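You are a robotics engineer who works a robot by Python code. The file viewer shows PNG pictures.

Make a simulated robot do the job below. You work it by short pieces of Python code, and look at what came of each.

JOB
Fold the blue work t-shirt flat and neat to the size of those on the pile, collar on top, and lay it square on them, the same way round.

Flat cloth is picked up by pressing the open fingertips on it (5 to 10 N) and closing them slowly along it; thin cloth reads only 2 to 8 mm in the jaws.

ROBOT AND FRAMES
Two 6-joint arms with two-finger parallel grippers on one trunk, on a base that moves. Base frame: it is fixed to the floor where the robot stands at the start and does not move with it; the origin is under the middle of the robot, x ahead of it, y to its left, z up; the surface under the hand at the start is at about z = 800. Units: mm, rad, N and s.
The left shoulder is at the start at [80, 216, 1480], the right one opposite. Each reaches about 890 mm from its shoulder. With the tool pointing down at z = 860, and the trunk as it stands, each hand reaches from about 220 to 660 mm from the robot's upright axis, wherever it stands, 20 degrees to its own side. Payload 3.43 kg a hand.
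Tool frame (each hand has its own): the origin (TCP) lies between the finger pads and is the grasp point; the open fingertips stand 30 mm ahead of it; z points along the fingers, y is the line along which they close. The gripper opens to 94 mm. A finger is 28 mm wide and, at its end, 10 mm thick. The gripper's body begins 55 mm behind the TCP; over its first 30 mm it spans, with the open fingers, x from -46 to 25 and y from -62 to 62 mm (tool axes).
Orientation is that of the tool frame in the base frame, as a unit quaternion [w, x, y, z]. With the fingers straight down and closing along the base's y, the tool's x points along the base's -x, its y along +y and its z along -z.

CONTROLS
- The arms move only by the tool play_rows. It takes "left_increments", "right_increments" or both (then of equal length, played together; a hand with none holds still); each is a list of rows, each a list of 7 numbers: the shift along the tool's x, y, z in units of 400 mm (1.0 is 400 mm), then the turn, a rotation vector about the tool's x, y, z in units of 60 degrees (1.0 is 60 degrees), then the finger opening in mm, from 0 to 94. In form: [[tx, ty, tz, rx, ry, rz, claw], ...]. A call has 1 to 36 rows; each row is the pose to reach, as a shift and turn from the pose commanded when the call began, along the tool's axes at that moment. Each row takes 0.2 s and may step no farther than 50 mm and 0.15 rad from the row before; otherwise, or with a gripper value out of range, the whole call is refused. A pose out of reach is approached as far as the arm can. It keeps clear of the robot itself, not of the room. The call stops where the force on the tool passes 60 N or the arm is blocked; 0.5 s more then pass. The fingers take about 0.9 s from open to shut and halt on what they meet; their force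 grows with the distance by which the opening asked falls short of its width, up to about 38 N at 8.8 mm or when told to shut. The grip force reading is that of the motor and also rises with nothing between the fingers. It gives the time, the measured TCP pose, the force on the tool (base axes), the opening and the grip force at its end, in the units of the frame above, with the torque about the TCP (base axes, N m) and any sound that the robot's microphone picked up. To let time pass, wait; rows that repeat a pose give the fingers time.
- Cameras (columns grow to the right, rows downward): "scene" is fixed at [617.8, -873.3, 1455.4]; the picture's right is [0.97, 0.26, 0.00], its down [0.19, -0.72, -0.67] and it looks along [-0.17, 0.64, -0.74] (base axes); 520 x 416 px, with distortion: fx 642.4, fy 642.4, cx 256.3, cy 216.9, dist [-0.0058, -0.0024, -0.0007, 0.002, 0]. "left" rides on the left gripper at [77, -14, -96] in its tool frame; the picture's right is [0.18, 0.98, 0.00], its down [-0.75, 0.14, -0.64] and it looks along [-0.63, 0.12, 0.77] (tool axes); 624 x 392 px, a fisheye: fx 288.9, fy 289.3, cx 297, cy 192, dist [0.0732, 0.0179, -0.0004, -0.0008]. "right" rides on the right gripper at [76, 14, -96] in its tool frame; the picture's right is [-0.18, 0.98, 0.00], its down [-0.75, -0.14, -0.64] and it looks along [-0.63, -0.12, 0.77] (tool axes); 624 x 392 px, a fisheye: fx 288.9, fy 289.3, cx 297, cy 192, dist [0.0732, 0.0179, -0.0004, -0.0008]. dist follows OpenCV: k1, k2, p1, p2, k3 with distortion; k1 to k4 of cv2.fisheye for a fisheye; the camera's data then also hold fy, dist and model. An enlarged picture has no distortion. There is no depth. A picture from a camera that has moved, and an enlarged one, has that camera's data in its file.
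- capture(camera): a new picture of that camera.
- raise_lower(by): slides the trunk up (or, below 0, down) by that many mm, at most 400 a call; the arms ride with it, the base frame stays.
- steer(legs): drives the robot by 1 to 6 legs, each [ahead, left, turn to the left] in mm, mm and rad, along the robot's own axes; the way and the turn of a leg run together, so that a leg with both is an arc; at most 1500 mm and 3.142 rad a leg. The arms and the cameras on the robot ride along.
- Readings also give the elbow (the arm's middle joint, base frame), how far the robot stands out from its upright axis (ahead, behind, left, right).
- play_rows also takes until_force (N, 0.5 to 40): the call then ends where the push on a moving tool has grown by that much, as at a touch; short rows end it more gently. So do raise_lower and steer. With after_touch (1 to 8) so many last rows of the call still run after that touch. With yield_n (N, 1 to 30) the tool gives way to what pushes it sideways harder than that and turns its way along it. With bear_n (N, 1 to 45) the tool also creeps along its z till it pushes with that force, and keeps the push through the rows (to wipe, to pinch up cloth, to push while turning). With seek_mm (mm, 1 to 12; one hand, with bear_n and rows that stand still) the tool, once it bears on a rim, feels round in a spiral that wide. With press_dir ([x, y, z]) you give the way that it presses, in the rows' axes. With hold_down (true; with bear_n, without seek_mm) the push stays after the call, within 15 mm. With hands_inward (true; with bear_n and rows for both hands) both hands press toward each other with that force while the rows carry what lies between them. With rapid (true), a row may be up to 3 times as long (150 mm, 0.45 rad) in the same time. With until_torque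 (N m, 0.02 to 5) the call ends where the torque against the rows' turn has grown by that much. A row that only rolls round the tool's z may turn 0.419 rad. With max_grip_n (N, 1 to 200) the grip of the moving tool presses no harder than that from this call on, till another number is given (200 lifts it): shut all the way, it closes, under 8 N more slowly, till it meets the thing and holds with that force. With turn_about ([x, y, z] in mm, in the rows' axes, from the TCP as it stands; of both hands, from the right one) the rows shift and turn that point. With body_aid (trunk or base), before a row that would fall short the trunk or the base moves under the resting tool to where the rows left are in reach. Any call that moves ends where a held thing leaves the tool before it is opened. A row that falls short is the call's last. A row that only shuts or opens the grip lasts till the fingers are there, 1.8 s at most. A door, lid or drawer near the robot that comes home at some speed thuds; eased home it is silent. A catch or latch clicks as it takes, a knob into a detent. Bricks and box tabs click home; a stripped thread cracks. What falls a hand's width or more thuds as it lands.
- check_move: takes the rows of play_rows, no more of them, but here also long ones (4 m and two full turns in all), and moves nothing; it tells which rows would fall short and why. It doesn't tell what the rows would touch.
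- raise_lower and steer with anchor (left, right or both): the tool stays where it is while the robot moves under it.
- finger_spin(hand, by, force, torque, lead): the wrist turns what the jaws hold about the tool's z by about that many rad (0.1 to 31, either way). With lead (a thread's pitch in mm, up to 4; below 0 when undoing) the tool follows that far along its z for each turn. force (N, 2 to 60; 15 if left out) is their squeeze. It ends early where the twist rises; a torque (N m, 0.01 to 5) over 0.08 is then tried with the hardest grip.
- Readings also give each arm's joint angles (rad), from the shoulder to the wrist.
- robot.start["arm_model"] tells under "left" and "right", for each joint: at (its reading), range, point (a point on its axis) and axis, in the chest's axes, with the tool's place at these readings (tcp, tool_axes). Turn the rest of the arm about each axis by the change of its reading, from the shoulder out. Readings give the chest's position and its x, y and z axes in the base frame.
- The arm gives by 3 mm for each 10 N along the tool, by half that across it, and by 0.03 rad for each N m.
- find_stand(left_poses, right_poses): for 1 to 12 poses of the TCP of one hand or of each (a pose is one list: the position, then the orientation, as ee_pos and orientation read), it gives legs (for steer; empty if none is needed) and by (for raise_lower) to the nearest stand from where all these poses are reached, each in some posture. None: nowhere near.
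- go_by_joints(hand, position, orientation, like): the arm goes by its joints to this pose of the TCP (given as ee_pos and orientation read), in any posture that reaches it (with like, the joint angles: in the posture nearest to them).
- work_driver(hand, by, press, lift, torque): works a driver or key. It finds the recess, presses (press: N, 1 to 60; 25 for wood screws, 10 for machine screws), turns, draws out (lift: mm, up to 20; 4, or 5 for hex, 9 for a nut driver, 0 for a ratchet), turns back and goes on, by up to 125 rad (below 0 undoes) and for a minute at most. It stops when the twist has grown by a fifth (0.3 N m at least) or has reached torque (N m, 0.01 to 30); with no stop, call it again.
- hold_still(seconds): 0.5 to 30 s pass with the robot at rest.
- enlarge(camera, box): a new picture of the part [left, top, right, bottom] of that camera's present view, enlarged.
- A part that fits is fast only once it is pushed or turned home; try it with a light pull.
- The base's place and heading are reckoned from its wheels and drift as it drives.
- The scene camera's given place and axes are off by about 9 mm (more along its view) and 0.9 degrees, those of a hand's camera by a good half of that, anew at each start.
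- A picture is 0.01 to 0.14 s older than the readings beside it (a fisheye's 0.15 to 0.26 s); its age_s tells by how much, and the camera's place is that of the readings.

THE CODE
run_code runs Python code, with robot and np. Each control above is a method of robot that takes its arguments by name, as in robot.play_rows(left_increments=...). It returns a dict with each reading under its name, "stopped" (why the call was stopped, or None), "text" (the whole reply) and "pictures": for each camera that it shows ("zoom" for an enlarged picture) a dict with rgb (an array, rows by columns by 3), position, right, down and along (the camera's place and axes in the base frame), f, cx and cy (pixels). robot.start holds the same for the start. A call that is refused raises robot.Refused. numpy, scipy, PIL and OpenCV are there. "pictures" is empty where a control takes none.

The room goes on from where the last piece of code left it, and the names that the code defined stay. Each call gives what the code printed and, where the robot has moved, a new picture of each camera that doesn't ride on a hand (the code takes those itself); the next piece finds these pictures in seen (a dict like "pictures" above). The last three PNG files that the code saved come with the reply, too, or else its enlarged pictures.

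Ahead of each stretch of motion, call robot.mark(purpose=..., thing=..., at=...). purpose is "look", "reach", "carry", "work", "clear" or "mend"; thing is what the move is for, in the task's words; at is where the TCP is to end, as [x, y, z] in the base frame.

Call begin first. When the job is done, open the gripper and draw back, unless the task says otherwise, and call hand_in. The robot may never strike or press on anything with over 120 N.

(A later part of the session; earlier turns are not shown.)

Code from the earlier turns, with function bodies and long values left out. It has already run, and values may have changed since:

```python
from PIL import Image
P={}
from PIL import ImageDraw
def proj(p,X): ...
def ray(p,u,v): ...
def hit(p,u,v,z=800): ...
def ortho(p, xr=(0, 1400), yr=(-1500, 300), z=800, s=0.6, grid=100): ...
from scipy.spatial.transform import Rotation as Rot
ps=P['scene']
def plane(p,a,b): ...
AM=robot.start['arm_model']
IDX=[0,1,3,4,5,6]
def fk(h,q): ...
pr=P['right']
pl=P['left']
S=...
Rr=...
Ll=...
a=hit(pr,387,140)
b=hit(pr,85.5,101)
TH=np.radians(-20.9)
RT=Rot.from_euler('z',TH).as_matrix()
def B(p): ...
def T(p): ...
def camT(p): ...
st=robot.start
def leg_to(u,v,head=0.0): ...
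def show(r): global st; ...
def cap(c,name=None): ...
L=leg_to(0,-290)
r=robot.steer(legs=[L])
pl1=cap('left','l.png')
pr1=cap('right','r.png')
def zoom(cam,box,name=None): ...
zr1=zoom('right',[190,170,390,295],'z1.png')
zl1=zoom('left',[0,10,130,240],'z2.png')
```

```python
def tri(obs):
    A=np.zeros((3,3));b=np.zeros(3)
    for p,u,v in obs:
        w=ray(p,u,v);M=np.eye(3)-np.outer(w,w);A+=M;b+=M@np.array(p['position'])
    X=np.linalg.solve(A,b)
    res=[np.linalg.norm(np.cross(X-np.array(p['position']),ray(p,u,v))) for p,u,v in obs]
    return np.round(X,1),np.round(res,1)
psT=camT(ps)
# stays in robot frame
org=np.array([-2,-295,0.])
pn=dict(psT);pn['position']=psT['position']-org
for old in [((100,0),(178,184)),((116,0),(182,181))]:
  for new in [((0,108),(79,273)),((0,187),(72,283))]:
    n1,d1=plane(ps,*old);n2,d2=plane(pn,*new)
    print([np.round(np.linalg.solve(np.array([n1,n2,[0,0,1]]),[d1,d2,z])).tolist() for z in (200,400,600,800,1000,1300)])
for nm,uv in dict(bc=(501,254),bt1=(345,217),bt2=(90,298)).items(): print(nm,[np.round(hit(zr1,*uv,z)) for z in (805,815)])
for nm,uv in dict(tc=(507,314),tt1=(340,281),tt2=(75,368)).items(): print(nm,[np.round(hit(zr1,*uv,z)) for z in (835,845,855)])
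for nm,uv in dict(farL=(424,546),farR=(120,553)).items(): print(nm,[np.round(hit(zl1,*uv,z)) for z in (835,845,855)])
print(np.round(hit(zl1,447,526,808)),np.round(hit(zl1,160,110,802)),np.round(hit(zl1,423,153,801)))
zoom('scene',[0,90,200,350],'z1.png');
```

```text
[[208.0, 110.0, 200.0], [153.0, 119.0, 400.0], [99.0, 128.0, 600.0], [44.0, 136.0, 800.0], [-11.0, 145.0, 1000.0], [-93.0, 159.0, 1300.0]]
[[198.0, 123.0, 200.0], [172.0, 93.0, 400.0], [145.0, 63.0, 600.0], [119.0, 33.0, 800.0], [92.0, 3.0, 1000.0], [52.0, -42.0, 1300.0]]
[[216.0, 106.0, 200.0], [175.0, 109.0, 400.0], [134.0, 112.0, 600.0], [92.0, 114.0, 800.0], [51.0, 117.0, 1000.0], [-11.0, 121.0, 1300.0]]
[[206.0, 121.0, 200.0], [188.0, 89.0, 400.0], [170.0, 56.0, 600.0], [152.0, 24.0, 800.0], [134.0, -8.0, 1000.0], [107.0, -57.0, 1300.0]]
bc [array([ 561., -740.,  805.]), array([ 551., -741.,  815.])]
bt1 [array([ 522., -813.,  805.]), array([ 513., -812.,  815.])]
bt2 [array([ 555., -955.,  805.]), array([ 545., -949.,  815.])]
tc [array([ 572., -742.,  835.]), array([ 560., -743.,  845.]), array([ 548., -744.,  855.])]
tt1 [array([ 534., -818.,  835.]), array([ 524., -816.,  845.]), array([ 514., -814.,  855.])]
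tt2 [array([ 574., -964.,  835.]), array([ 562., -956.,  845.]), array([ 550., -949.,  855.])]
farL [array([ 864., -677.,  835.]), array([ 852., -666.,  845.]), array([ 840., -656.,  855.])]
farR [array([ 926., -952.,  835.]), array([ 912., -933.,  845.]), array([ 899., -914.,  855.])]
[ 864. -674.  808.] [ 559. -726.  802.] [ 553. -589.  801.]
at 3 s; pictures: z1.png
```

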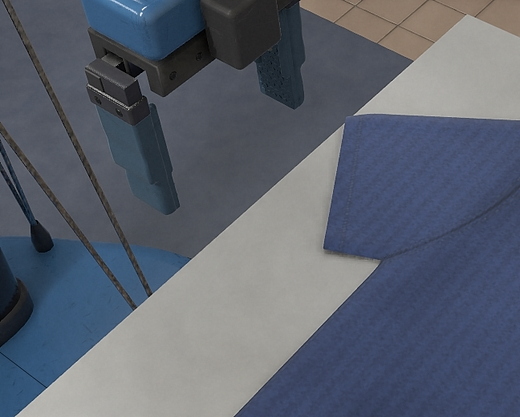

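```python
from scipy.optimize import least_squares
from scipy.spatial.transform import Slerp,RotationSpline
from scipy.interpolate import PchipInterpolator,CubicSpline
RD=np.diag([-1.,1,-1])
def Rz(d): return Rot.from_euler('z',d,degrees=True).as_matrix()
def Ry(d): return Rot.from_euler('y',d,degrees=True).as_matrix()
def Rx(d): return Rot.from_euler('x',d,degrees=True).as_matrix()
def ori(yaw=0,tilt=0,tdir=0):
    # tilt>0: fingers point toward heading tdir (deg, table frame)
    return Rz(tdir)@Ry(-tilt)@Rz(-tdir)@Rz(yaw)@RD
def pose(h,r=None):
    r=r or st
    q=r[h+'_orientation'];return T(r[h+'_ee_pos']),RT.T@Rot.from_quat([q[1],q[2],q[3],q[0]]).as_matrix()
def ik(h,p,R,base,q0=None):
    # base=(u,v,headdeg,zchest)
    Rb=Rz(base[2]);pc=Rb.T@(np.array(p,float)-np.array([base[0],base[1],base[3]]));Rc=Rb.T@R
    lo=np.array(AM[h]['range'])[IDX,0];hi=np.array(AM[h]['range'])[IDX,1]
    def full(x): q=np.zeros(7);q[IDX]=x;return q
    def res(x):
        a,Rr,_=fk(h,full(x));return np.r_[a-pc,200*Rot.from_matrix(Rr.T@Rc).as_rotvec()]
    x0=np.array(q0 if q0 is not None else st[h+'_joint angles'])[IDX]
    s=least_squares(res,np.clip(x0,lo+1e-3,hi-1e-3),bounds=(lo,hi),max_nfev=60)
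    q=full(s.x);el=Rb@fk(h,q)[2][3]+np.array([base[0],base[1],base[3]])
    return q,np.linalg.norm(s.fun),el
def test(h,poses,base,q0=None):
    for p,R in poses:
        q,e,el=ik(h,p,R,base,q0);q0=q
        print(h,np.round(p),'err',round(e,1),'q',np.round(q[IDX],2),'elb',np.round(el))
def path(h,wps,n=None,step=40,rstep=0.12,ease=True):
    # wps: list of (pos,R,open); smooth path from the present pose
    p0,R0=pose(h);w0=GR[h]
    ps_=np.array([p0]+[np.array(w[0],float) for w in wps]);Rs=Rot.from_matrix([R0]+[w[1] for w in wps]);ws=np.array([w0]+[w[2] for w in wps],float)
    d=[max(np.linalg.norm(ps_[i+1]-ps_[i])/step,(Rs[i].inv()*Rs[i+1]).magnitude()/rstep,0.3) for i in range(len(wps))]
    s=np.r_[0,np.cumsum(d)]
    if n is None: return int(np.ceil(s[-1]*(1.15 if ease else 1)))+(1 if ease else 0)
    t=np.arange(1,n+1)/n
    if ease:
        tt=np.linspace(0,1,1001);vel=np.minimum(1,np.minimum(tt,1-tt)/0.12+0.15);c=np.cumsum(vel);c=(c-c[0])/(c[-1]-c[0]);t=np.interp(t,tt,c)
    t=t*s[-1]
    return list(zip(PchipInterpolator(s,ps_)(t),Slerp(s,Rs)(np.clip(t,0,s[-1])).as_matrix(),np.interp(t,s,ws)))
def rows(h,seq,ref=None):
    p0,R0=ref or pose(h)
    return [[*(R0.T@(np.array(p,float)-p0)/400).tolist(),*(Rot.from_matrix(R0.T@R).as_rotvec()/(np.pi/3)).tolist(),float(np.clip(w,0,94))] for p,R,w in seq]
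GR={'left':94,'right':94}
def play(seqs,check=False,ref=None,**kw):
    a={h+'_increments':rows(h,s,(ref or {}).get(h)) for h,s in seqs.items()}
    if check: 
        print(robot.check_move(**a)['text']);return
    r=robot.play_rows(**a,**kw)
    for h,s in seqs.items(): GR[h]=s[-1][2]
    show(r);return r
def move(check=False,step=40,rstep=0.12,kw={},**hw):
    n=max(path(h,w,None,step,rstep) for h,w in hw.items())
    return play({h:path(h,w,n,step,rstep) for h,w in hw.items()},check,**kw)
for base in [(-2,-295,0,1480),(-2,-295,0,1400),(60,-295,0,1450)]:
    print(base)
    test('left',[([466,-82,830],ori(-90)),([299,-82,850],ori(-90,20)),([380,-82,930],ori(-90,15)),([467,-82,960],ori(-90,0)),([570,-82,920],ori(-90,-10)),([650,-82,840],ori(-90,-20))],base)
    test('right',[([590,-570,830],ori(90)),([424,-570,850],ori(90,20)),([467,-570,880],ori(90,0)),([530,-570,840],ori(90,-30))],base)
```

```text
(-2, -295, 0, 1480)
left [466 -82 830] err 0.0 q [-0.01  0.12  1.28 -0.   -1.4  -1.56] elb [ 159.  -80. 1125.]
left [299 -82 850] err 0.0 q [-0.02 -0.53  1.88 -0.01 -1.   -1.55] elb [ -73.  -77. 1148.]
left [380 -82 930] err 0.0 q [-0.01 -0.3   2.   -0.   -1.44 -1.56] elb [   7.  -78. 1123.]
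left [467 -82 960] err 0.0 q [-0.01  0.1   1.72 -0.   -1.82 -1.56] elb [ 150.  -80. 1123.]
left [570 -82 920] err 0.0 q [-0.01  0.53  0.96  0.   -1.66 -1.57] elb [ 292.  -80. 1186.]
left [650 -82 840] err 71.8 q [-0.    0.84  0.22  0.   -1.16 -1.57] elb [ 371.  -80. 1265.]
right [ 590 -570  830] err 0.0 q [ 0.12  0.67  0.4   0.   -1.07 -1.69] elb [ 331. -540. 1220.]
right [ 424 -570  850] err 0.0 q [ 0.21 -0.18  1.63  0.08 -1.11 -1.81] elb [  50. -505. 1117.]
right [ 467 -570  880] err 0.0 q [ 0.15  0.11  1.45  0.   -1.56 -1.72] elb [ 153. -522. 1124.]
right [ 530 -570  840] err 28.9 q [ 0.11  0.77  0.22 -0.05 -1.41 -1.66] elb [ 355. -540. 1246.]
(-2, -295, 0, 1400)
left [466 -82 830] err 0.0 q [-0.01  0.09  1.58 -0.   -1.66 -1.56] elb [ 146.  -80. 1042.]
left [299 -82 850] err 0.0 q [-0.02 -0.58  2.16 -0.01 -1.23 -1.55] elb [ -89.  -76. 1076.]
left [380 -82 930] err 0.0 q [-0.01 -0.26  2.23 -0.   -1.7  -1.56] elb [  19.  -79. 1041.]
left [467 -82 960] err 10.5 q [-0.01  0.13  1.92 -0.   -2.01 -1.56] elb [ 161.  -80. 1045.]
left [570 -82 920] err 0.0 q [-0.01  0.51  1.24  0.   -1.93 -1.57] elb [ 286.  -80. 1102.]
left [650 -82 840] err 39.7 q [-0.    0.94  0.22  0.   -1.37 -1.57] elb [ 392.  -81. 1216.]
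right [ 590 -570  830] err 0.0 q [ 0.12  0.49  1.    0.   -1.49 -1.69] elb [ 278. -534. 1097.]
right [ 424 -570  850] err 0.0 q [ 0.21 -0.2   1.91  0.07 -1.36 -1.79] elb [  41. -503. 1038.]
right [ 467 -570  880] err 0.0 q [ 0.15  0.11  1.7   0.   -1.82 -1.72] elb [ 154. -522. 1044.]
right [ 530 -570  840] err 0.0 q [ 0.11  0.73  0.51 -0.05 -1.76 -1.67] elb [ 345. -539. 1155.]
(60, -295, 0, 1450)
left [466 -82 830] err 0.0 q [-0.01 -0.07  1.6  -0.   -1.53 -1.56] elb [ 150.  -79. 1086.]
left [299 -82 850] err 0.0 q [-0.03 -0.72  2.05 -0.01 -0.99 -1.54] elb [ -71.  -73. 1153.]
left [380 -82 930] err 0.0 q [-0.01 -0.47  2.21 -0.   -1.48 -1.56] elb [   8.  -77. 1111.]
left [467 -82 960] err 0.0 q [-0.01 -0.05  1.99 -0.   -1.94 -1.56] elb [ 157.  -79. 1086.]
left [570 -82 920] err 0.0 q [-0.01  0.31  1.39  0.   -1.88 -1.56] elb [ 286.  -80. 1116.]
left [650 -82 840] err 22.1 q [-0.    0.84  0.22  0.   -1.33 -1.57] elb [ 434.  -81. 1235.]
right [ 590 -570  830] err 0.0 q [ 0.13  0.31  1.12  0.   -1.43 -1.7 ] elb [ 283. -529. 1116.]
right [ 424 -570  850] err 0.0 q [ 0.27 -0.36  1.87  0.1  -1.18 -1.86] elb [  50. -486. 1098.]
right [ 467 -570  880] err 0.0 q [ 0.18 -0.07  1.75  0.   -1.68 -1.75] elb [ 152. -513. 1086.]
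right [ 530 -570  840] err 0.0 q [ 0.12  0.5   0.77 -0.06 -1.78 -1.69] elb [ 343. -535. 1149.]
at 3 s; pictures: none, as the robot has not moved
```

```python
robot.mark(purpose='reach',thing='blue work t-shirt, near sleeve and hem corner',at=B([590,-570,830]).tolist())
r=robot.steer(legs=[leg_to(110,-300)]);show(r)
W=dict(left=[([560,-200,1040],ori(-45),75)],right=[([575,-790,1060],ori(10),80)])
move(check=True,**W)
r=move(**W)
pr2=cap('right','r.png');pl2=cap('left','l.png')
```

```text
t 5.2 stopped None
left T [ 658.5 -321.4 1066.7] F [0.6 1.2 0.9] w 93.9 gf 0.0 q [-0.469, 0.527, 0.0, 1.436, 0.0, -1.963, 0.469] elb [ 382. -183. 1185.]
right T [ 440.5 -791.1 1011.1] F [-0.4  0.1 -0.2] w 93.9 gf 0.0 q [0.84, 0.073, 0.0, 1.916, 0.0, -1.99, -0.84] elb [ 235. -564. 1121.]
base [ 110.1 -299.8] -0.0012 chest [ 114. -302. 1480.] out [600.0, 390.0, 320.0, 550.0]
left hand would fall short: row 4, 5, 6, 7, 8, 9 (row 4: joint 5 at its end (1 is at the shoulder); short by 20.0 mm and 0.087 rad; no clear posture reaches the last pose from here; it does with the base -71.0 mm ahead and 71.0 to the left; it does with the tool turned by [0.105, -0.244, 0.0] rad about the base axes; with body_aid the robot looks for a place from which the rows are in reach)
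right hand would fall short: row 4, 5, 6, 7, 8, 9 (row 4: joint 5 at its end (1 is at the shoulder); short by 9.0 mm and 0.017 rad; no clear posture reaches the last pose from here; it does with the base 0.0 mm ahead and 100.0 to the left; it does with the tool turned by [-0.262, 0.052, 0.0] rad about the base axes; with body_aid the robot looks for a place from which the rows are in reach)
t 6.8 stopped None
left T [ 626.1 -283.  1057.8] F [0.6 2.1 0.3] w 84.9 gf 0.0 q [-0.428, 0.396, 0.0, 1.618, 0.002, -2.012, 0.176] elb [ 350. -157. 1160.]
right T [ 490.6 -791.1 1028.8] F [ 1.1 -1.   0. ] w 87.1 gf 0.1 q [0.747, 0.18, 0.0, 1.838, 0.003, -2.009, -0.808] elb [ 266. -585. 1130.]
base [ 110.  -299.9] -0.0012 chest [ 112. -301. 1480.] out [570.0, 390.0, 320.0, 550.0]
at 7 s; pictures: scene, r.png, l.png
```

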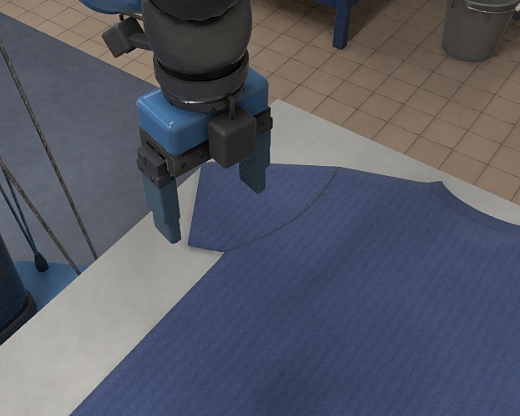

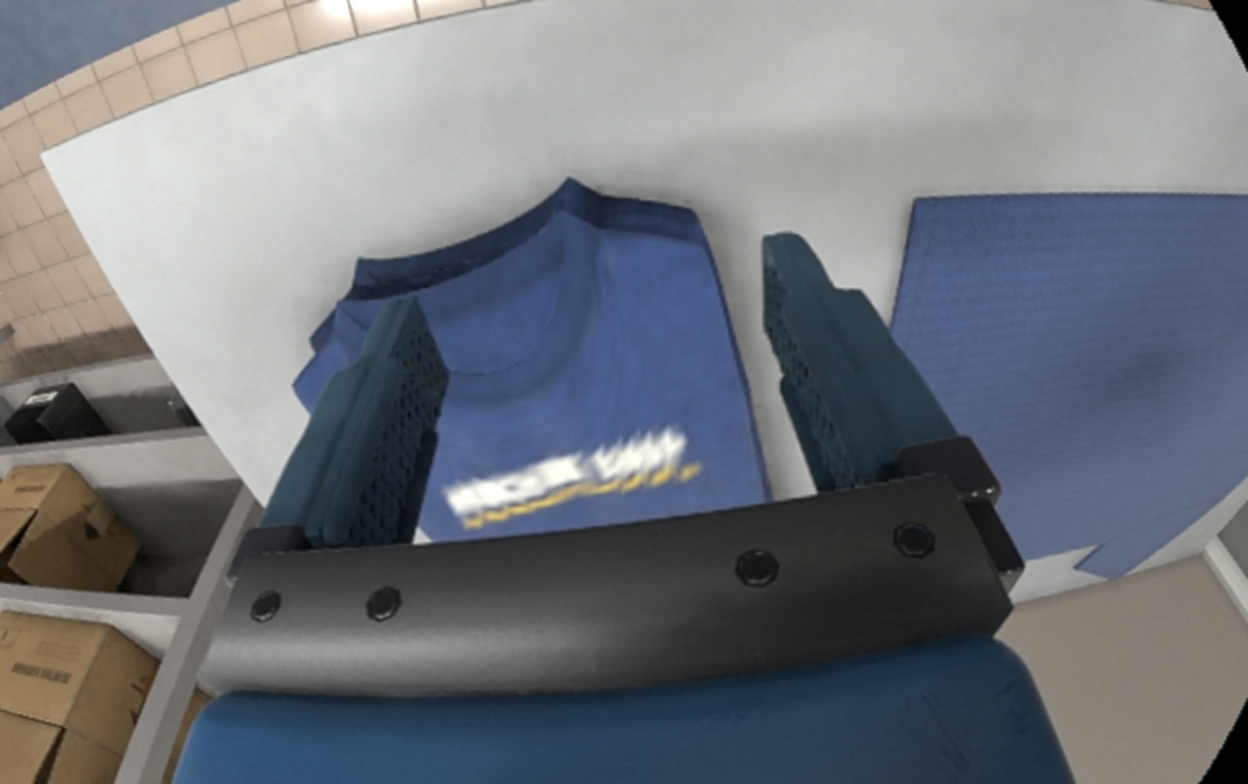

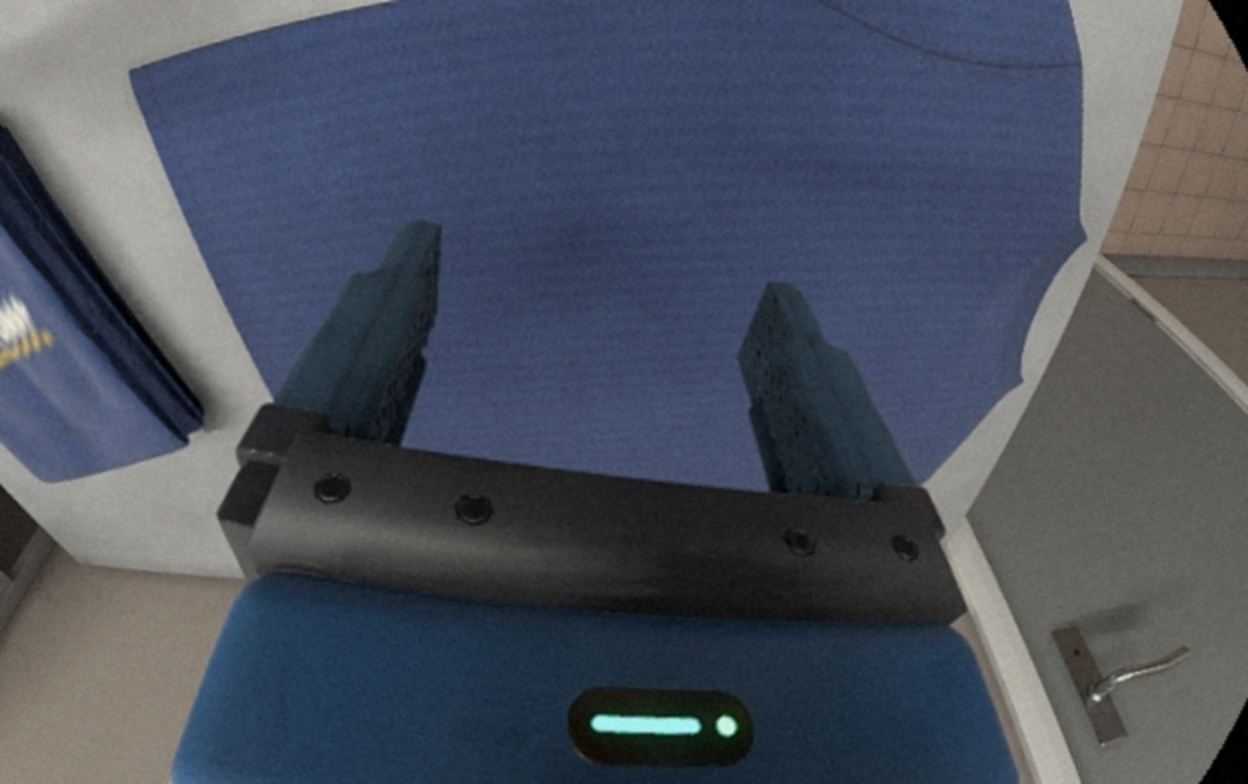

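```python
GR={'left':st['left_gripper_width'],'right':st['right_gripper_width']}
zr2=zoom('right',[140,70,400,290],'z1.png')
zl2=zoom('left',[0,60,130,260],'z2.png')
a=ortho(pr2,xr=(450,1000),yr=(-1100,-550),z=840,s=1.4,grid=50);b=ortho(pl2,xr=(450,1000),yr=(-1100,-550),z=840,s=1.4,grid=50)
c=Image.new('RGB',(a.width*2,a.height));c.paste(a,(0,0));c.paste(b,(a.width,0));c.save('o.png')
```

```text
at 7 s; pictures: z1.png, z2.png, o.png
```

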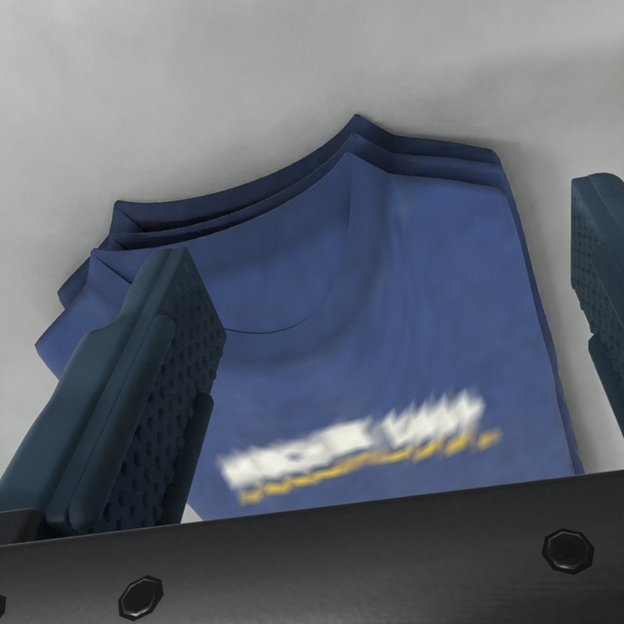

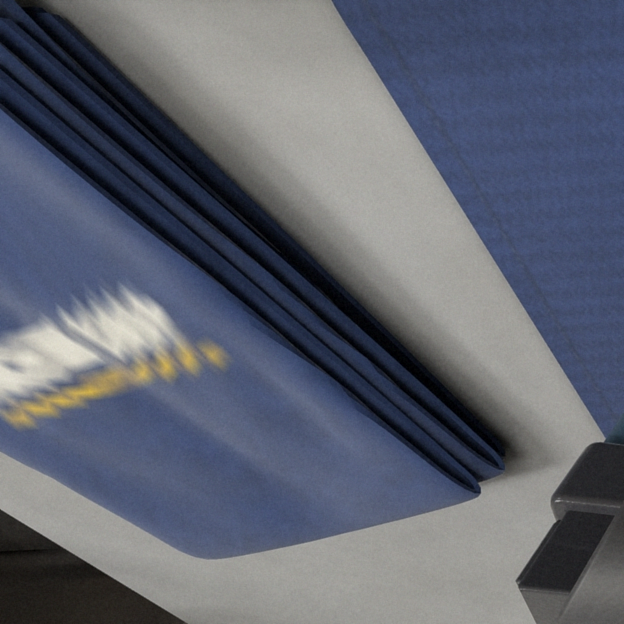

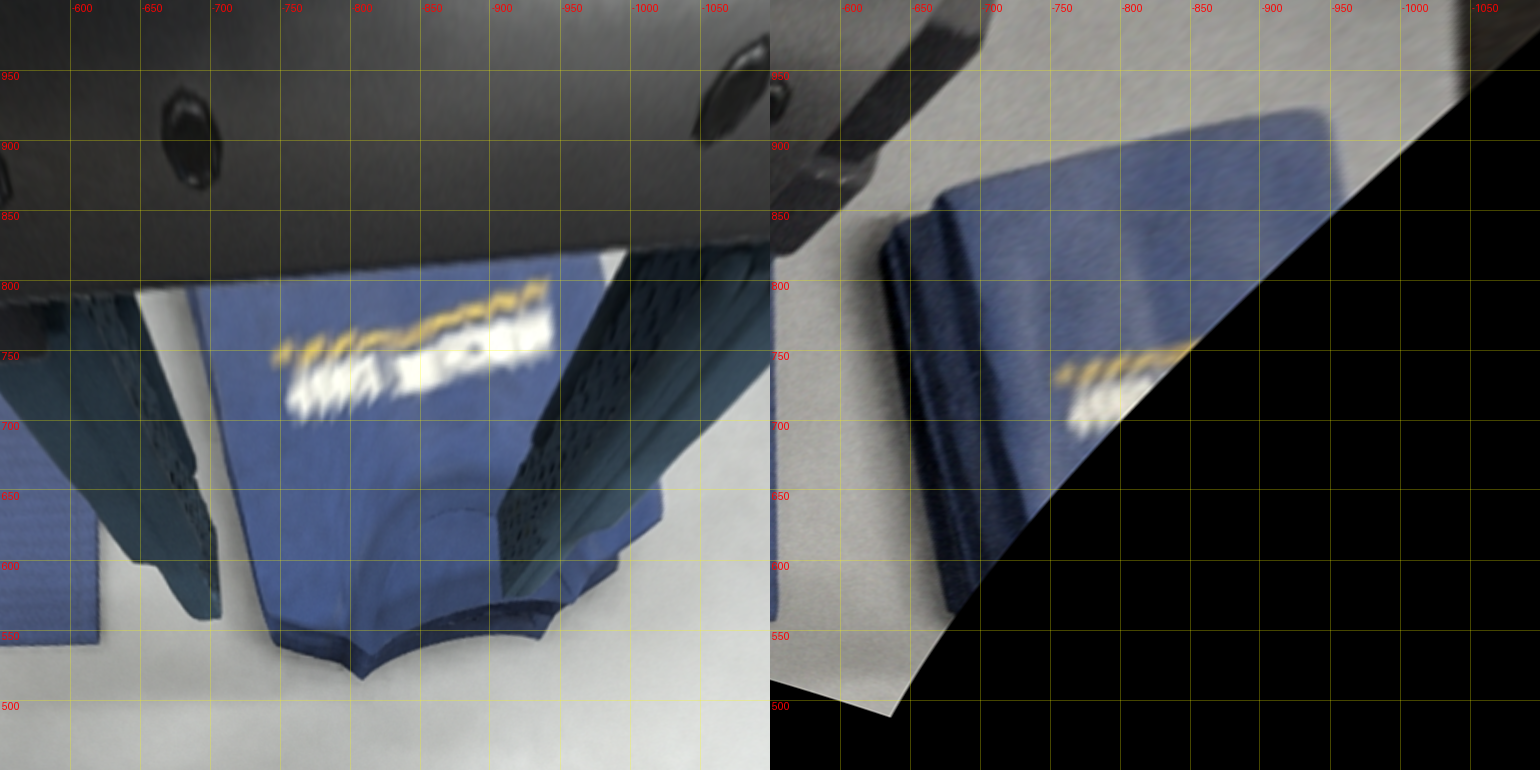

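```python
print('top tip1',tri([(zr1,340,281),(zr2,347,152)]))
print('top tip2',tri([(zr1,75,368),(zr2,92,250)]))
print('top corner',tri([(zr1,507,314),(zr2,503,190)]))
print('bot tip1',tri([(zr1,345,217),(zr2,357,114)]))
print('bot tip2',tri([(zr1,90,298),(zr2,115,201)]))
print('logo',tri([(zl2,222,355),(zr2,497,436),(zl1,226,404)]))
print('far left',tri([(zl2,481,490),(zl1,424,546)]))
for z in (835,840,845):
    print(z,[np.round(hit(zr2,*uv,z)[:2]) for uv in [(503,190),(572,474),(347,152),(92,250),(35,345),(200,520)]],[np.round(hit(zl2,*uv,z)[:2]) for uv in [(481,490),(200,560)]])
for nm,uv in dict(hem=(130,71),neck1=(1086,238),neck2=(1023,382),sh=(1082,66),hemfar=(275,400)).items(): print(nm,np.round(hit(pl2,uv[0]/2-.25,uv[1]/2-.25,802)))
for nm,uv in dict(hem=(177,67),sltop=(1004,16),slbot=(783,73),pit=(789,150),sh=(1011,267),neck=(980,399),corner=(1174,116)).items(): print('l1',nm,np.round(hit(pl1,uv[0]/2-.25,uv[1]/2-.25,802)))
for nm,uv in dict(hem=(915,198),farpit=(1093,545),farbot=(1075,568),fartop=(1114,580),corner=(41,154)).items(): print('r2',nm,np.round(hit(pr2,uv[0]/2-.25,uv[1]/2-.25,802)))
for k,v in S.items(): print('scene',k,np.round(hit(psT,*v,802)))
```

```text
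top tip1 (array([ 534.7, -816.8,  834.7]), array([1.2, 1.2]))
top tip2 (array([ 572.8, -962.5,  835.5]), array([0.6, 0.6]))
top corner (array([ 557.4, -742.8,  847.3]), array([0.8, 0.8]))
bot tip1 (array([ 531.5, -813.1,  794.5]), array([1.5, 1.5]))
bot tip2 (array([ 565.2, -960.8,  794.3]), array([0.9, 0.9]))
logo (array([ 729.5, -745.6,  848.6]), array([2.1, 4.5, 4.2]))
far left (array([ 873.9, -685. ,  826. ]), array([1., 1.]))
835 [array([ 564., -740.]), array([ 802., -688.]), array([ 535., -815.]), array([ 573., -962.]), array([  634., -1026.]), array([ 827., -983.])] [array([ 864., -672.]), array([ 931., -956.])]
840 [array([ 561., -741.]), array([ 795., -690.]), array([ 533., -815.]), array([ 570., -959.]), array([  630., -1022.]), array([ 820., -980.])] [array([ 859., -666.]), array([ 925., -945.])]
845 [array([ 559., -742.]), array([ 789., -692.]), array([ 530., -814.]), array([ 567., -956.]), array([  626., -1017.]), array([ 813., -976.])] [array([ 854., -660.]), array([ 919., -934.])]
hem [ 558. -586.  802.]
neck1 [720.  98. 802.]
neck2 [868.  97. 802.]
sh [592.  41. 802.]
hemfar [ 846. -584.  802.]
l1 hem [ 553. -589.  802.]
l1 sltop [422. -73. 802.]
l1 slbot [ 503. -203.  802.]
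l1 pit [ 549. -183.  802.]
l1 sh [584.  35. 802.]
l1 neck [716.  94. 802.]
l1 corner [423. 113. 802.]
r2 hem [ 557. -598.  802.]
r2 farpit [1039. -198.  802.]
r2 farbot [1095. -196.  802.]
r2 fartop [1169.  -75.  802.]
r2 corner [  434. -1170.   802.]
scene corner [422. 109. 802.]
scene front [ 422. -458.  802.]
scene left [828. 113. 802.]
scene sl_top [418. -82. 802.]
scene sl_bot [ 501. -212.  802.]
scene armpit [ 547. -195.  802.]
scene side [ 551. -469.  802.]
scene shoulder [586.  28. 802.]
scene neck [720.  91. 802.]
at 7 s; pictures: none, as the robot has not moved
```

```python
def ok(seqs,ref=None):
    a={h+'_increments':rows(h,s,(ref or {}).get(h)) for h,s in seqs.items()}
    t=robot.check_move(**a)['text']
    if 'short' in t and 'would fall short' in t: print(t);return False
    return True
def plan(step=40,rstep=0.12,**hw):
    n=max(path(h,w,None,step,rstep) for h,w in hw.items())
    return {h:path(h,w,n,step,rstep) for h,w in hw.items()}
def go(step=40,rstep=0.12,kw={},**hw):
    s=plan(step,rstep,**hw)
    if not ok(s): raise RuntimeError('not reachable')
    return play(s,**kw)
robot.mark(purpose='reach',thing='blue work t-shirt, near sleeve and hem corner',at=B([590,-568,832]).tolist())
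r=go(left=[([540,-170,955],ori(-60),70),([468,-84,875],ori(-90),56)],right=[([545,-660,955],ori(50),65),([590,-570,875],ori(90),48)])
pr3=cap('right','r.png');pl3=cap('left','l.png')
```

```text
t 10.4 stopped None
left T [468.7 -84.  874.1] F [ 1.5  2.1 -0.3] w 56.1 gf 0.1 q [0.007, -0.213, 0.0, 1.778, 0.003, -1.566, -1.581] elb [ 151.  -86. 1118.]
right T [ 588.8 -569.7  873.7] F [ 0.7  0.4 -1.5] w 48.0 gf 0.1 q [0.131, 0.131, 0.0, 1.408, -0.005, -1.543, -1.702] elb [ 275. -527. 1126.]
base [ 110.  -299.9] -0.0012 chest [ 112. -301. 1480.] out [520.0, 390.0, 320.0, 370.0]
at 10 s; pictures: scene, r.png, l.png
```

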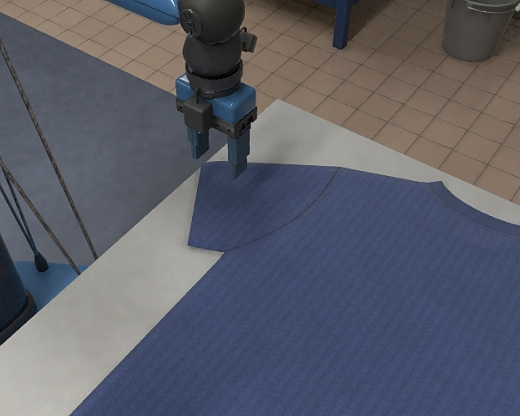

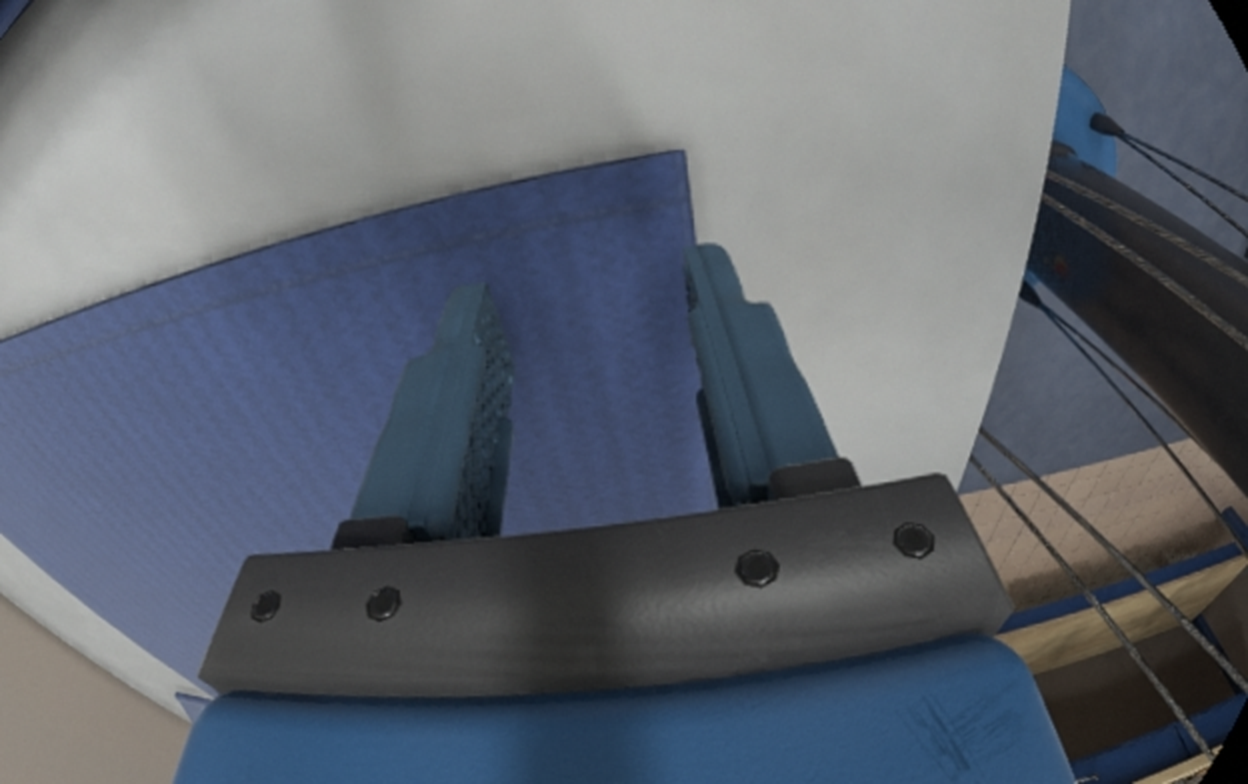

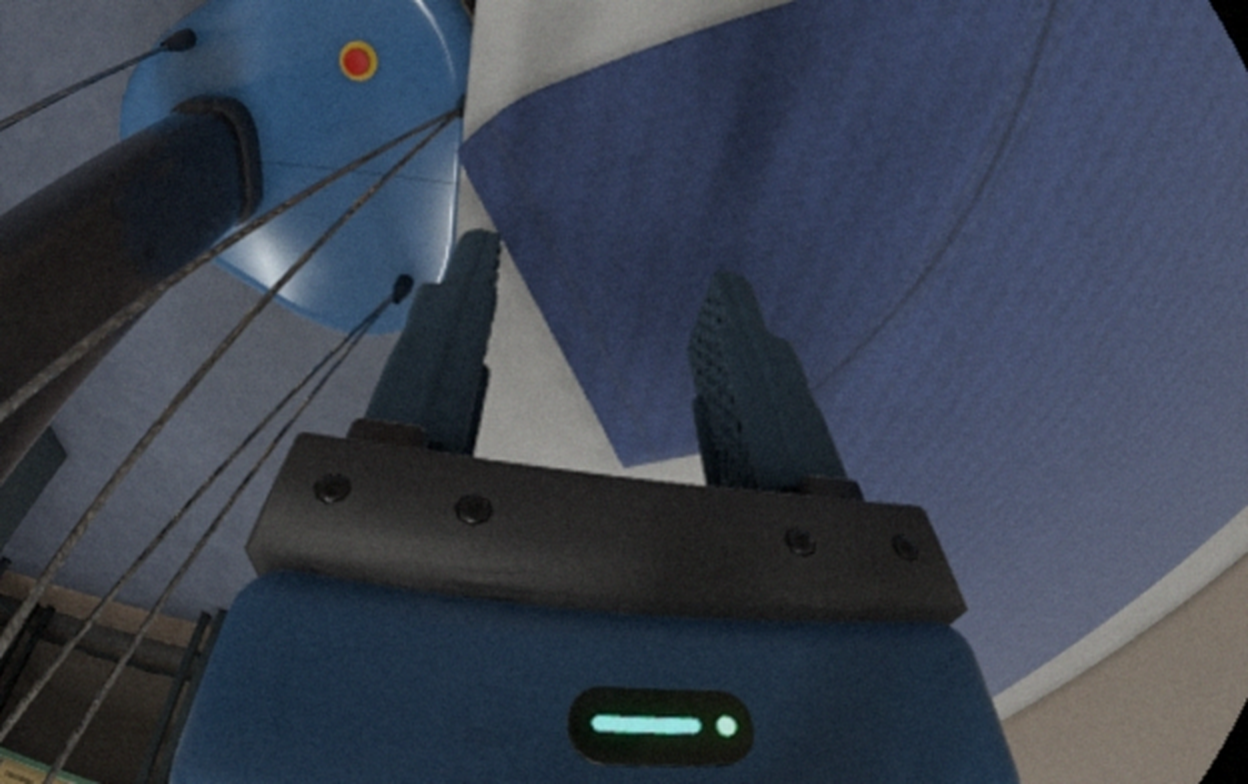

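```python
org=np.array([111,-300,0.])
for A in [((227,55),(0,204)),((227,59),(0,325))]:
  for Bq in [((0,40),(95,258)),((0,130),(79,273))]:
    n1,d1=plane(pl3,*A);n2,d2=plane(psT,*Bq)
    print([np.round(np.linalg.solve(np.array([n1,n2,[0,0,1]]),[d1,d2,z])-org).tolist() for z in (250,600,800,1000,1300)])
def overlay(p,h,name,extra=[],sc=2,w=None):
    im=Image.fromarray(p['rgb']).resize((p['rgb'].shape[1]*sc,p['rgb'].shape[0]*sc),Image.LANCZOS);d=ImageDraw.Draw(im)
    p0,R0=pose(h);w=w or st[h+'_gripper_width']
    def px(X):
        u,v,_=proj(p,X);return ((u+.5)*sc,(v+.5)*sc)
    for sg in (-1,1):
        c=[p0+R0@np.array([x,sg*y,30]) for x,y in [(14,w/2),(14,w/2+10),(-14,w/2+10),(-14,w/2),(14,w/2)]]
        d.line([px(X) for X in c],fill=(255,255,0))
        d.line([px([X[0],X[1],802]) for X in c],fill=(255,0,0))
    for X in extra:
        u,v=px(X);d.ellipse([u-3,v-3,u+3,v+3],outline=(0,255,0))
    im.save(name)
zl=zoom('left',[200,40,400,200]);overlay(zl,'left','l.png',sc=1)
zr=zoom('right',[200,40,400,200]);overlay(zr,'right','r.png',sc=1)
print('sleeve tip',hit(pl3,460/2-.25,148/2-.25,802),'bot',hit(pl3,625/2-.25,467/2-.25,802))
print('hem',hit(pr3,685/2-.25,150/2-.25,802),hit(pr3,0,341/2-.25,802))
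zoom('right',[290,60,370,110],'z1.png');
```

```text
[[206.0, 97.0, 250.0], [137.0, 103.0, 600.0], [98.0, 106.0, 800.0], [59.0, 109.0, 1000.0], [-0.0, 114.0, 1300.0]]
[[186.0, 84.0, 250.0], [99.0, 78.0, 600.0], [50.0, 74.0, 800.0], [1.0, 71.0, 1000.0], [-74.0, 65.0, 1300.0]]
[[213.0, 93.0, 250.0], [178.0, 82.0, 600.0], [157.0, 75.0, 800.0], [137.0, 69.0, 1000.0], [107.0, 59.0, 1300.0]]
[[199.0, 78.0, 250.0], [154.0, 56.0, 600.0], [128.0, 43.0, 800.0], [102.0, 30.0, 1000.0], [63.0, 11.0, 1300.0]]
sleeve tip [425.34383069 -64.26400781 802.        ] bot [ 503.46635988 -191.65483795  802.        ]
hem [ 557.84485446 -592.268084    802.        ] [ 873.0826726  -587.67016964  802.        ]
at 10 s; pictures: l.png, r.png, z1.png
```

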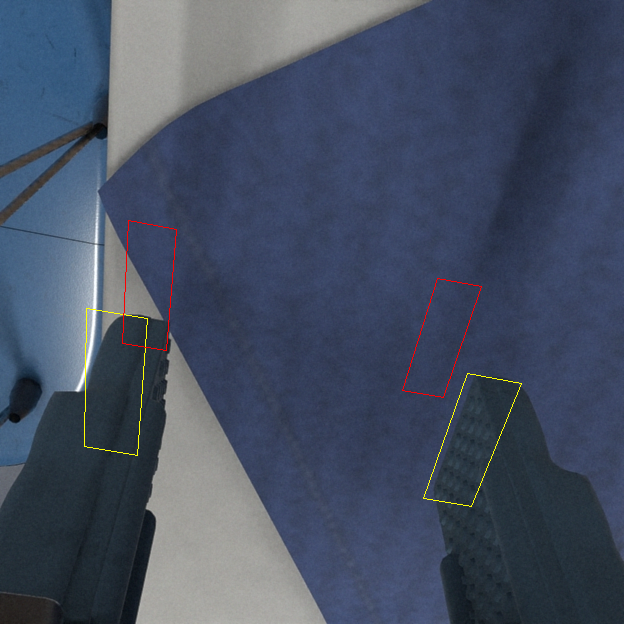

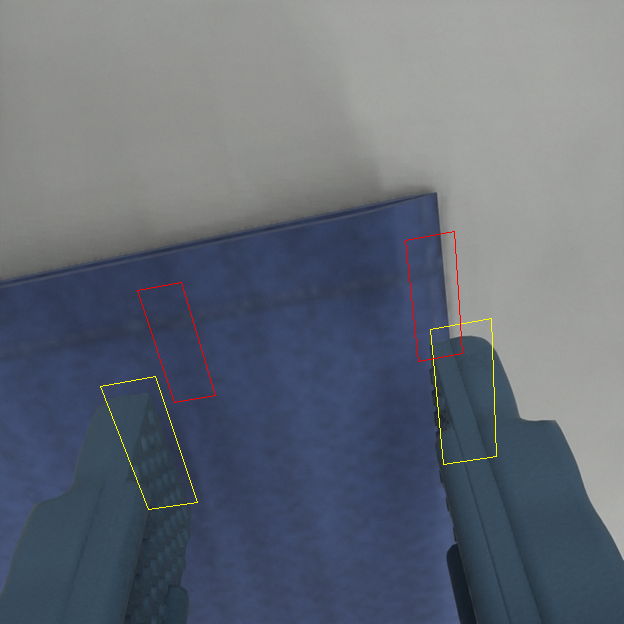

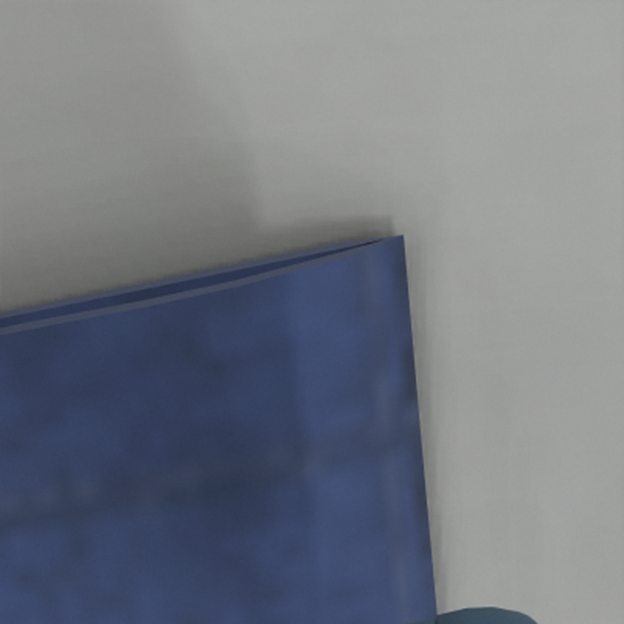

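```python
r=go(left=[([473,-74,842],ori(-90),56)],right=[([593,-573,842],ori(90),48)])
def still(h,n,w=None):
    p,R=pose(h);return [(p,R,GR[h] if w is None else w)]*n
r=play({h:still(h,7) for h in ['left','right']},bear_n=7)
print(r['text'])
```

```text
t 11.4 stopped None
left T [473.4 -74.1 842.7] F [1.5 1.9 0. ] w 56.1 gf 0.2 q [0.04, -0.185, 0.0, 1.653, 0.002, -1.47, -1.614] elb [ 162.  -87. 1117.]
right T [ 592.9 -572.6  842. ] F [ 0.8 -0.8  0. ] w 48.0 gf 0.1 q [0.141, 0.161, 0.0, 1.269, 0.002, -1.428, -1.71] elb [ 286. -530. 1128.]
base [ 110.1 -299.8] -0.0012 chest [ 112. -301. 1480.] out [530.0, 390.0, 330.0, 380.0]
t 12.9 stopped None
left T [472.7 -73.4 832.4] F [-1.  -0.6  8.9] w 56.1 gf 0.0 q [0.044, -0.176, 0.0, 1.611, 0.003, -1.435, -1.616] elb [ 164.  -87. 1117.]
right T [ 592.9 -572.6  832.4] F [-0.5 -0.9  7.2] w 47.7 gf 0.0 q [0.14, 0.171, 0.0, 1.223, 0.0, -1.389, -1.709] elb [ 289. -531. 1129.]
base [ 110.  -299.8] -0.0012 chest [ 110. -301. 1480.] out [530.0, 390.0, 330.0, 380.0]
t: 12.9
left_ee_pos: [415.4, -237.2, 832.4]
left_orientation: [0.002, 0.824, 0.567, -0.001]
left_wrist_force: [-1.1, -0.2, 8.9]
left_mean force: [0.75, 0.12, 1.67]
left_torque: [0.25, 0.14, 0.11]
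left_gripper_width: 56.1
left_grip_force: 0.0
left_joint angles: [0.044, -0.176, 0.0, 1.611, 0.003, -1.435, -1.616]
left_elbow: [122.0, -140.0, 1117.0]
right_ee_pos: [349.6, -746.4, 832.4]
right_orientation: [0.001, -0.567, 0.824, -0.002]
right_wrist_force: [-0.8, -0.7, 7.2]
right_mean force: [-0.35, -0.76, 2.25]
right_torque: [0.2, 0.12, 0.09]
right_gripper_width: 47.7
right_grip_force: 0.0
right_joint angles: [0.14, 0.171, 0.0, 1.223, 0.0, -1.389, -1.709]
right_elbow: [81.0, -599.0, 1129.0]
left joints allow a turn about the tool's z of: [1.396, -4.538]
right joints allow a turn about the tool's z of: [4.712, -1.222]
trunk travel left (down, up): [-811.0, 29.0]
robot x, y, heading: [-4.2, -319.3, -0.366]
stands out: [530.0, 390.0, 330.0, 380.0]
chest position: [-4.4, -320.8, 1480.0]
chest axes: [[0.9349, -0.3549, 0.001], [0.3549, 0.9349, -0.0001], [-0.0009, 0.0004, 1.0]]
at 13 s; pictures: scene
```

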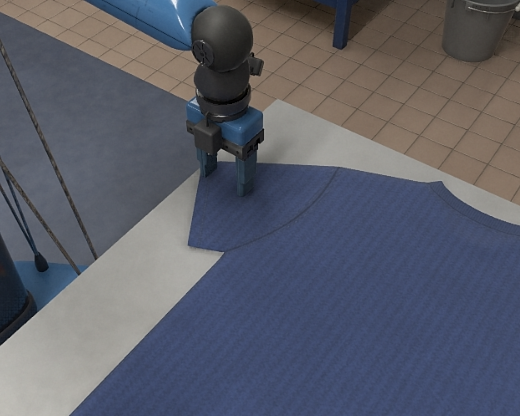

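```python
def pinch(hands=('left','right'),n=9,bear=7):
    a={}
    for h in hands:
        ws=list(np.linspace(GR[h],0,n+1)[1:])+[0,0]
        a[h+'_increments']=[[0,0,0,0,0,0,float(w)] for w in ws]
    r=robot.play_rows(**a,bear_n=bear)
    for h in hands: GR[h]=0
    show(r);return r
robot.mark(purpose='work',thing='blue work t-shirt, pinch the near side',at=B([593,-573,832]).tolist())
r=pinch()
pr4=cap('right','r.png');pl4=cap('left','l.png')
zoom('scene',[150,110,310,238],'z1.png');
```

```text
t 23.3 stopped None
left T [472.9 -73.7 832.7] F [ 1.5 -0.2  4.1] w 3.4 gf 38.0 q [0.04, -0.176, 0.0, 1.613, 0.0, -1.435, -1.609] elb [ 164.  -87. 1117.]
right T [ 593.1 -572.6  832.5] F [ 0.6 -0.1  9.3] w 6.8 gf 4.8 q [0.141, 0.171, 0.0, 1.223, 0.002, -1.389, -1.712] elb [ 289. -531. 1129.]
base [ 110.  -299.9] -0.0012 chest [ 110. -301. 1480.] out [530.0, 390.0, 330.0, 380.0]
at 23 s; pictures: scene, r.png, l.png, z1.png
```

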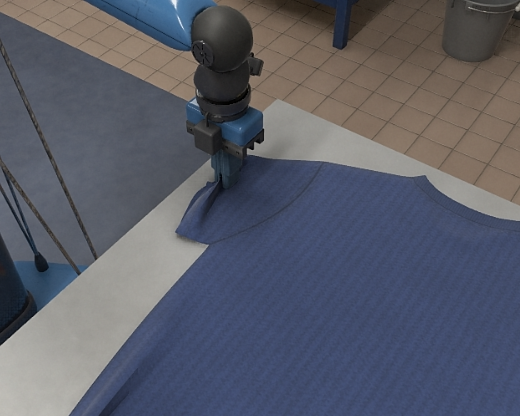

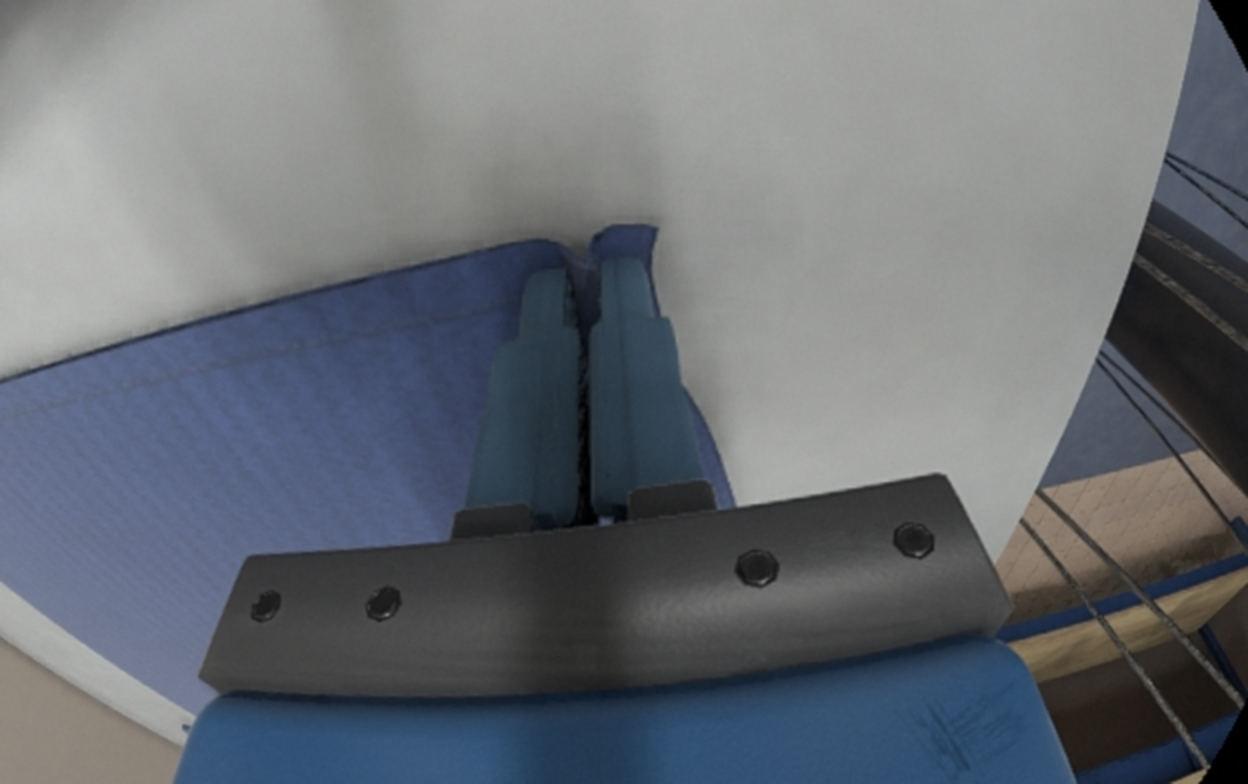

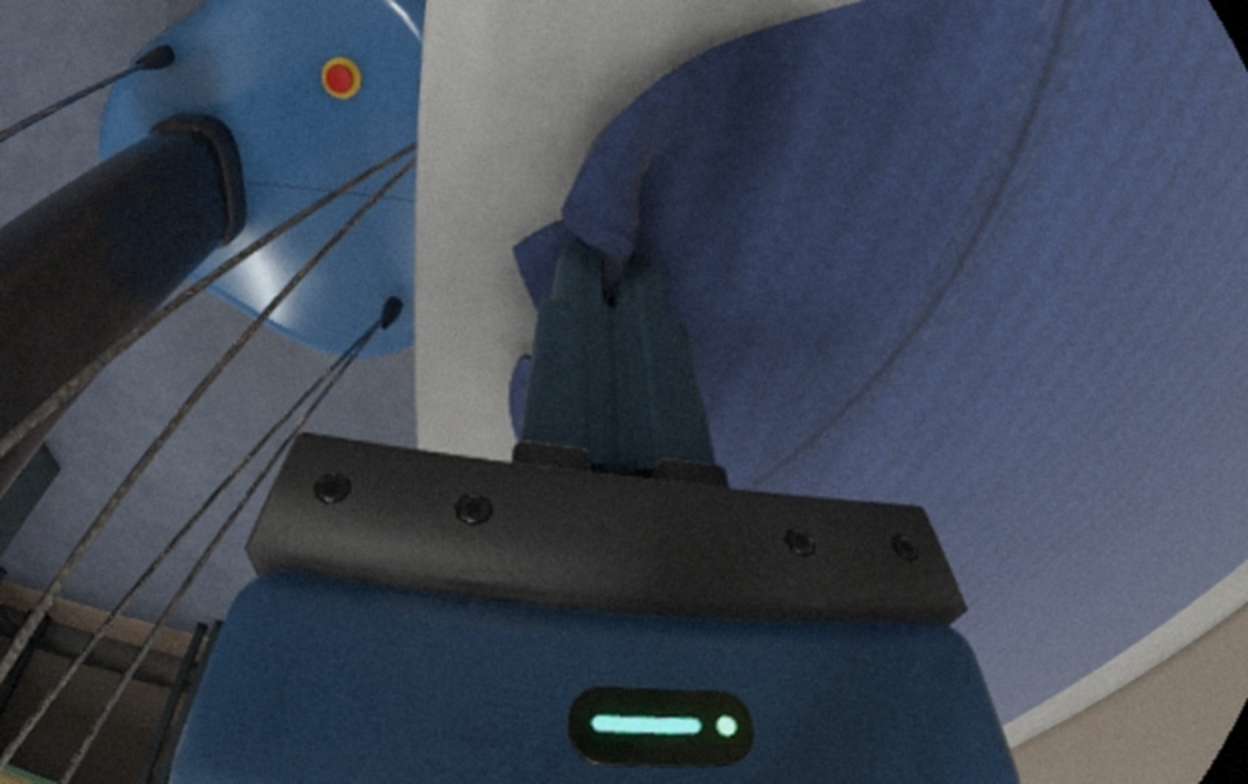

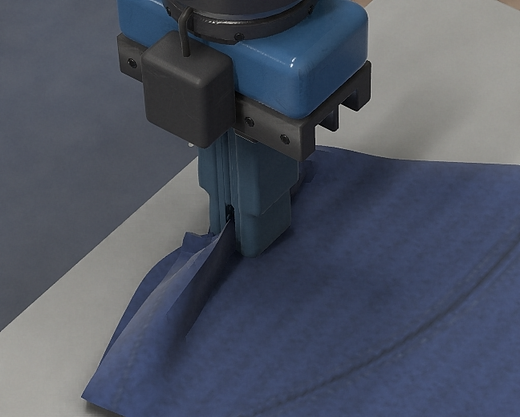

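```python
r=robot.capture(camera='right');print(r['text'][:900])
zoom('right',[250,90,350,180],'z1.png');zoom('left',[240,80,360,180],'z2.png');
```

```text
taken
at 23 s; pictures: z1.png, z2.png
```

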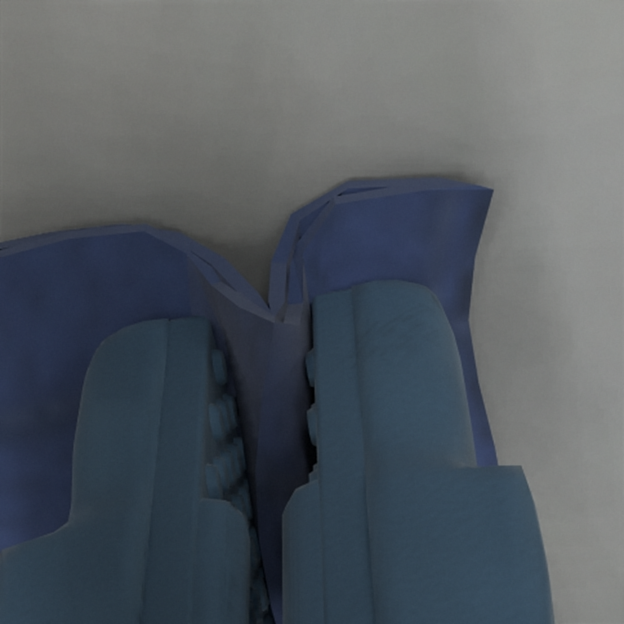

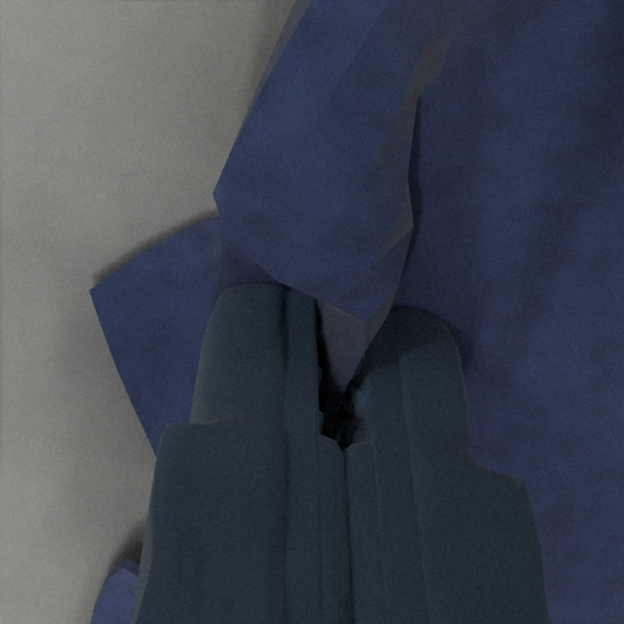

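```python
robot.mark(purpose='work',thing='blue work t-shirt, draw nearer and fold the near side in',at=B([425,-573,845]).tolist())
pL,RL=pose('left');pR,RR=pose('right')
r=play({'left':[(pL+[0,0,z],RL,0) for z in (2,5,8)],'right':[(pR+[0,0,z],RR,0) for z in (2,5,8)]})
zoom('right',[250,90,350,180],'z1.png');
```

```text
t 24.6 stopped None
left T [473.1 -74.2 837.7] F [ 1.1  0.5 -0.4] w 3.4 gf 37.9 q [0.038, -0.183, 0.0, 1.637, 0.0, -1.454, -1.606] elb [ 162.  -87. 1117.]
right T [ 593.  -572.9  837.1] F [0.2 0.2 0.5] w 4.0 gf 38.2 q [0.143, 0.164, 0.0, 1.25, 0.003, -1.412, -1.714] elb [ 287. -530. 1129.]
base [ 110.  -299.8] -0.0012 chest [ 112. -301. 1480.] out [530.0, 390.0, 330.0, 380.0]
at 25 s; pictures: scene, z1.png
```

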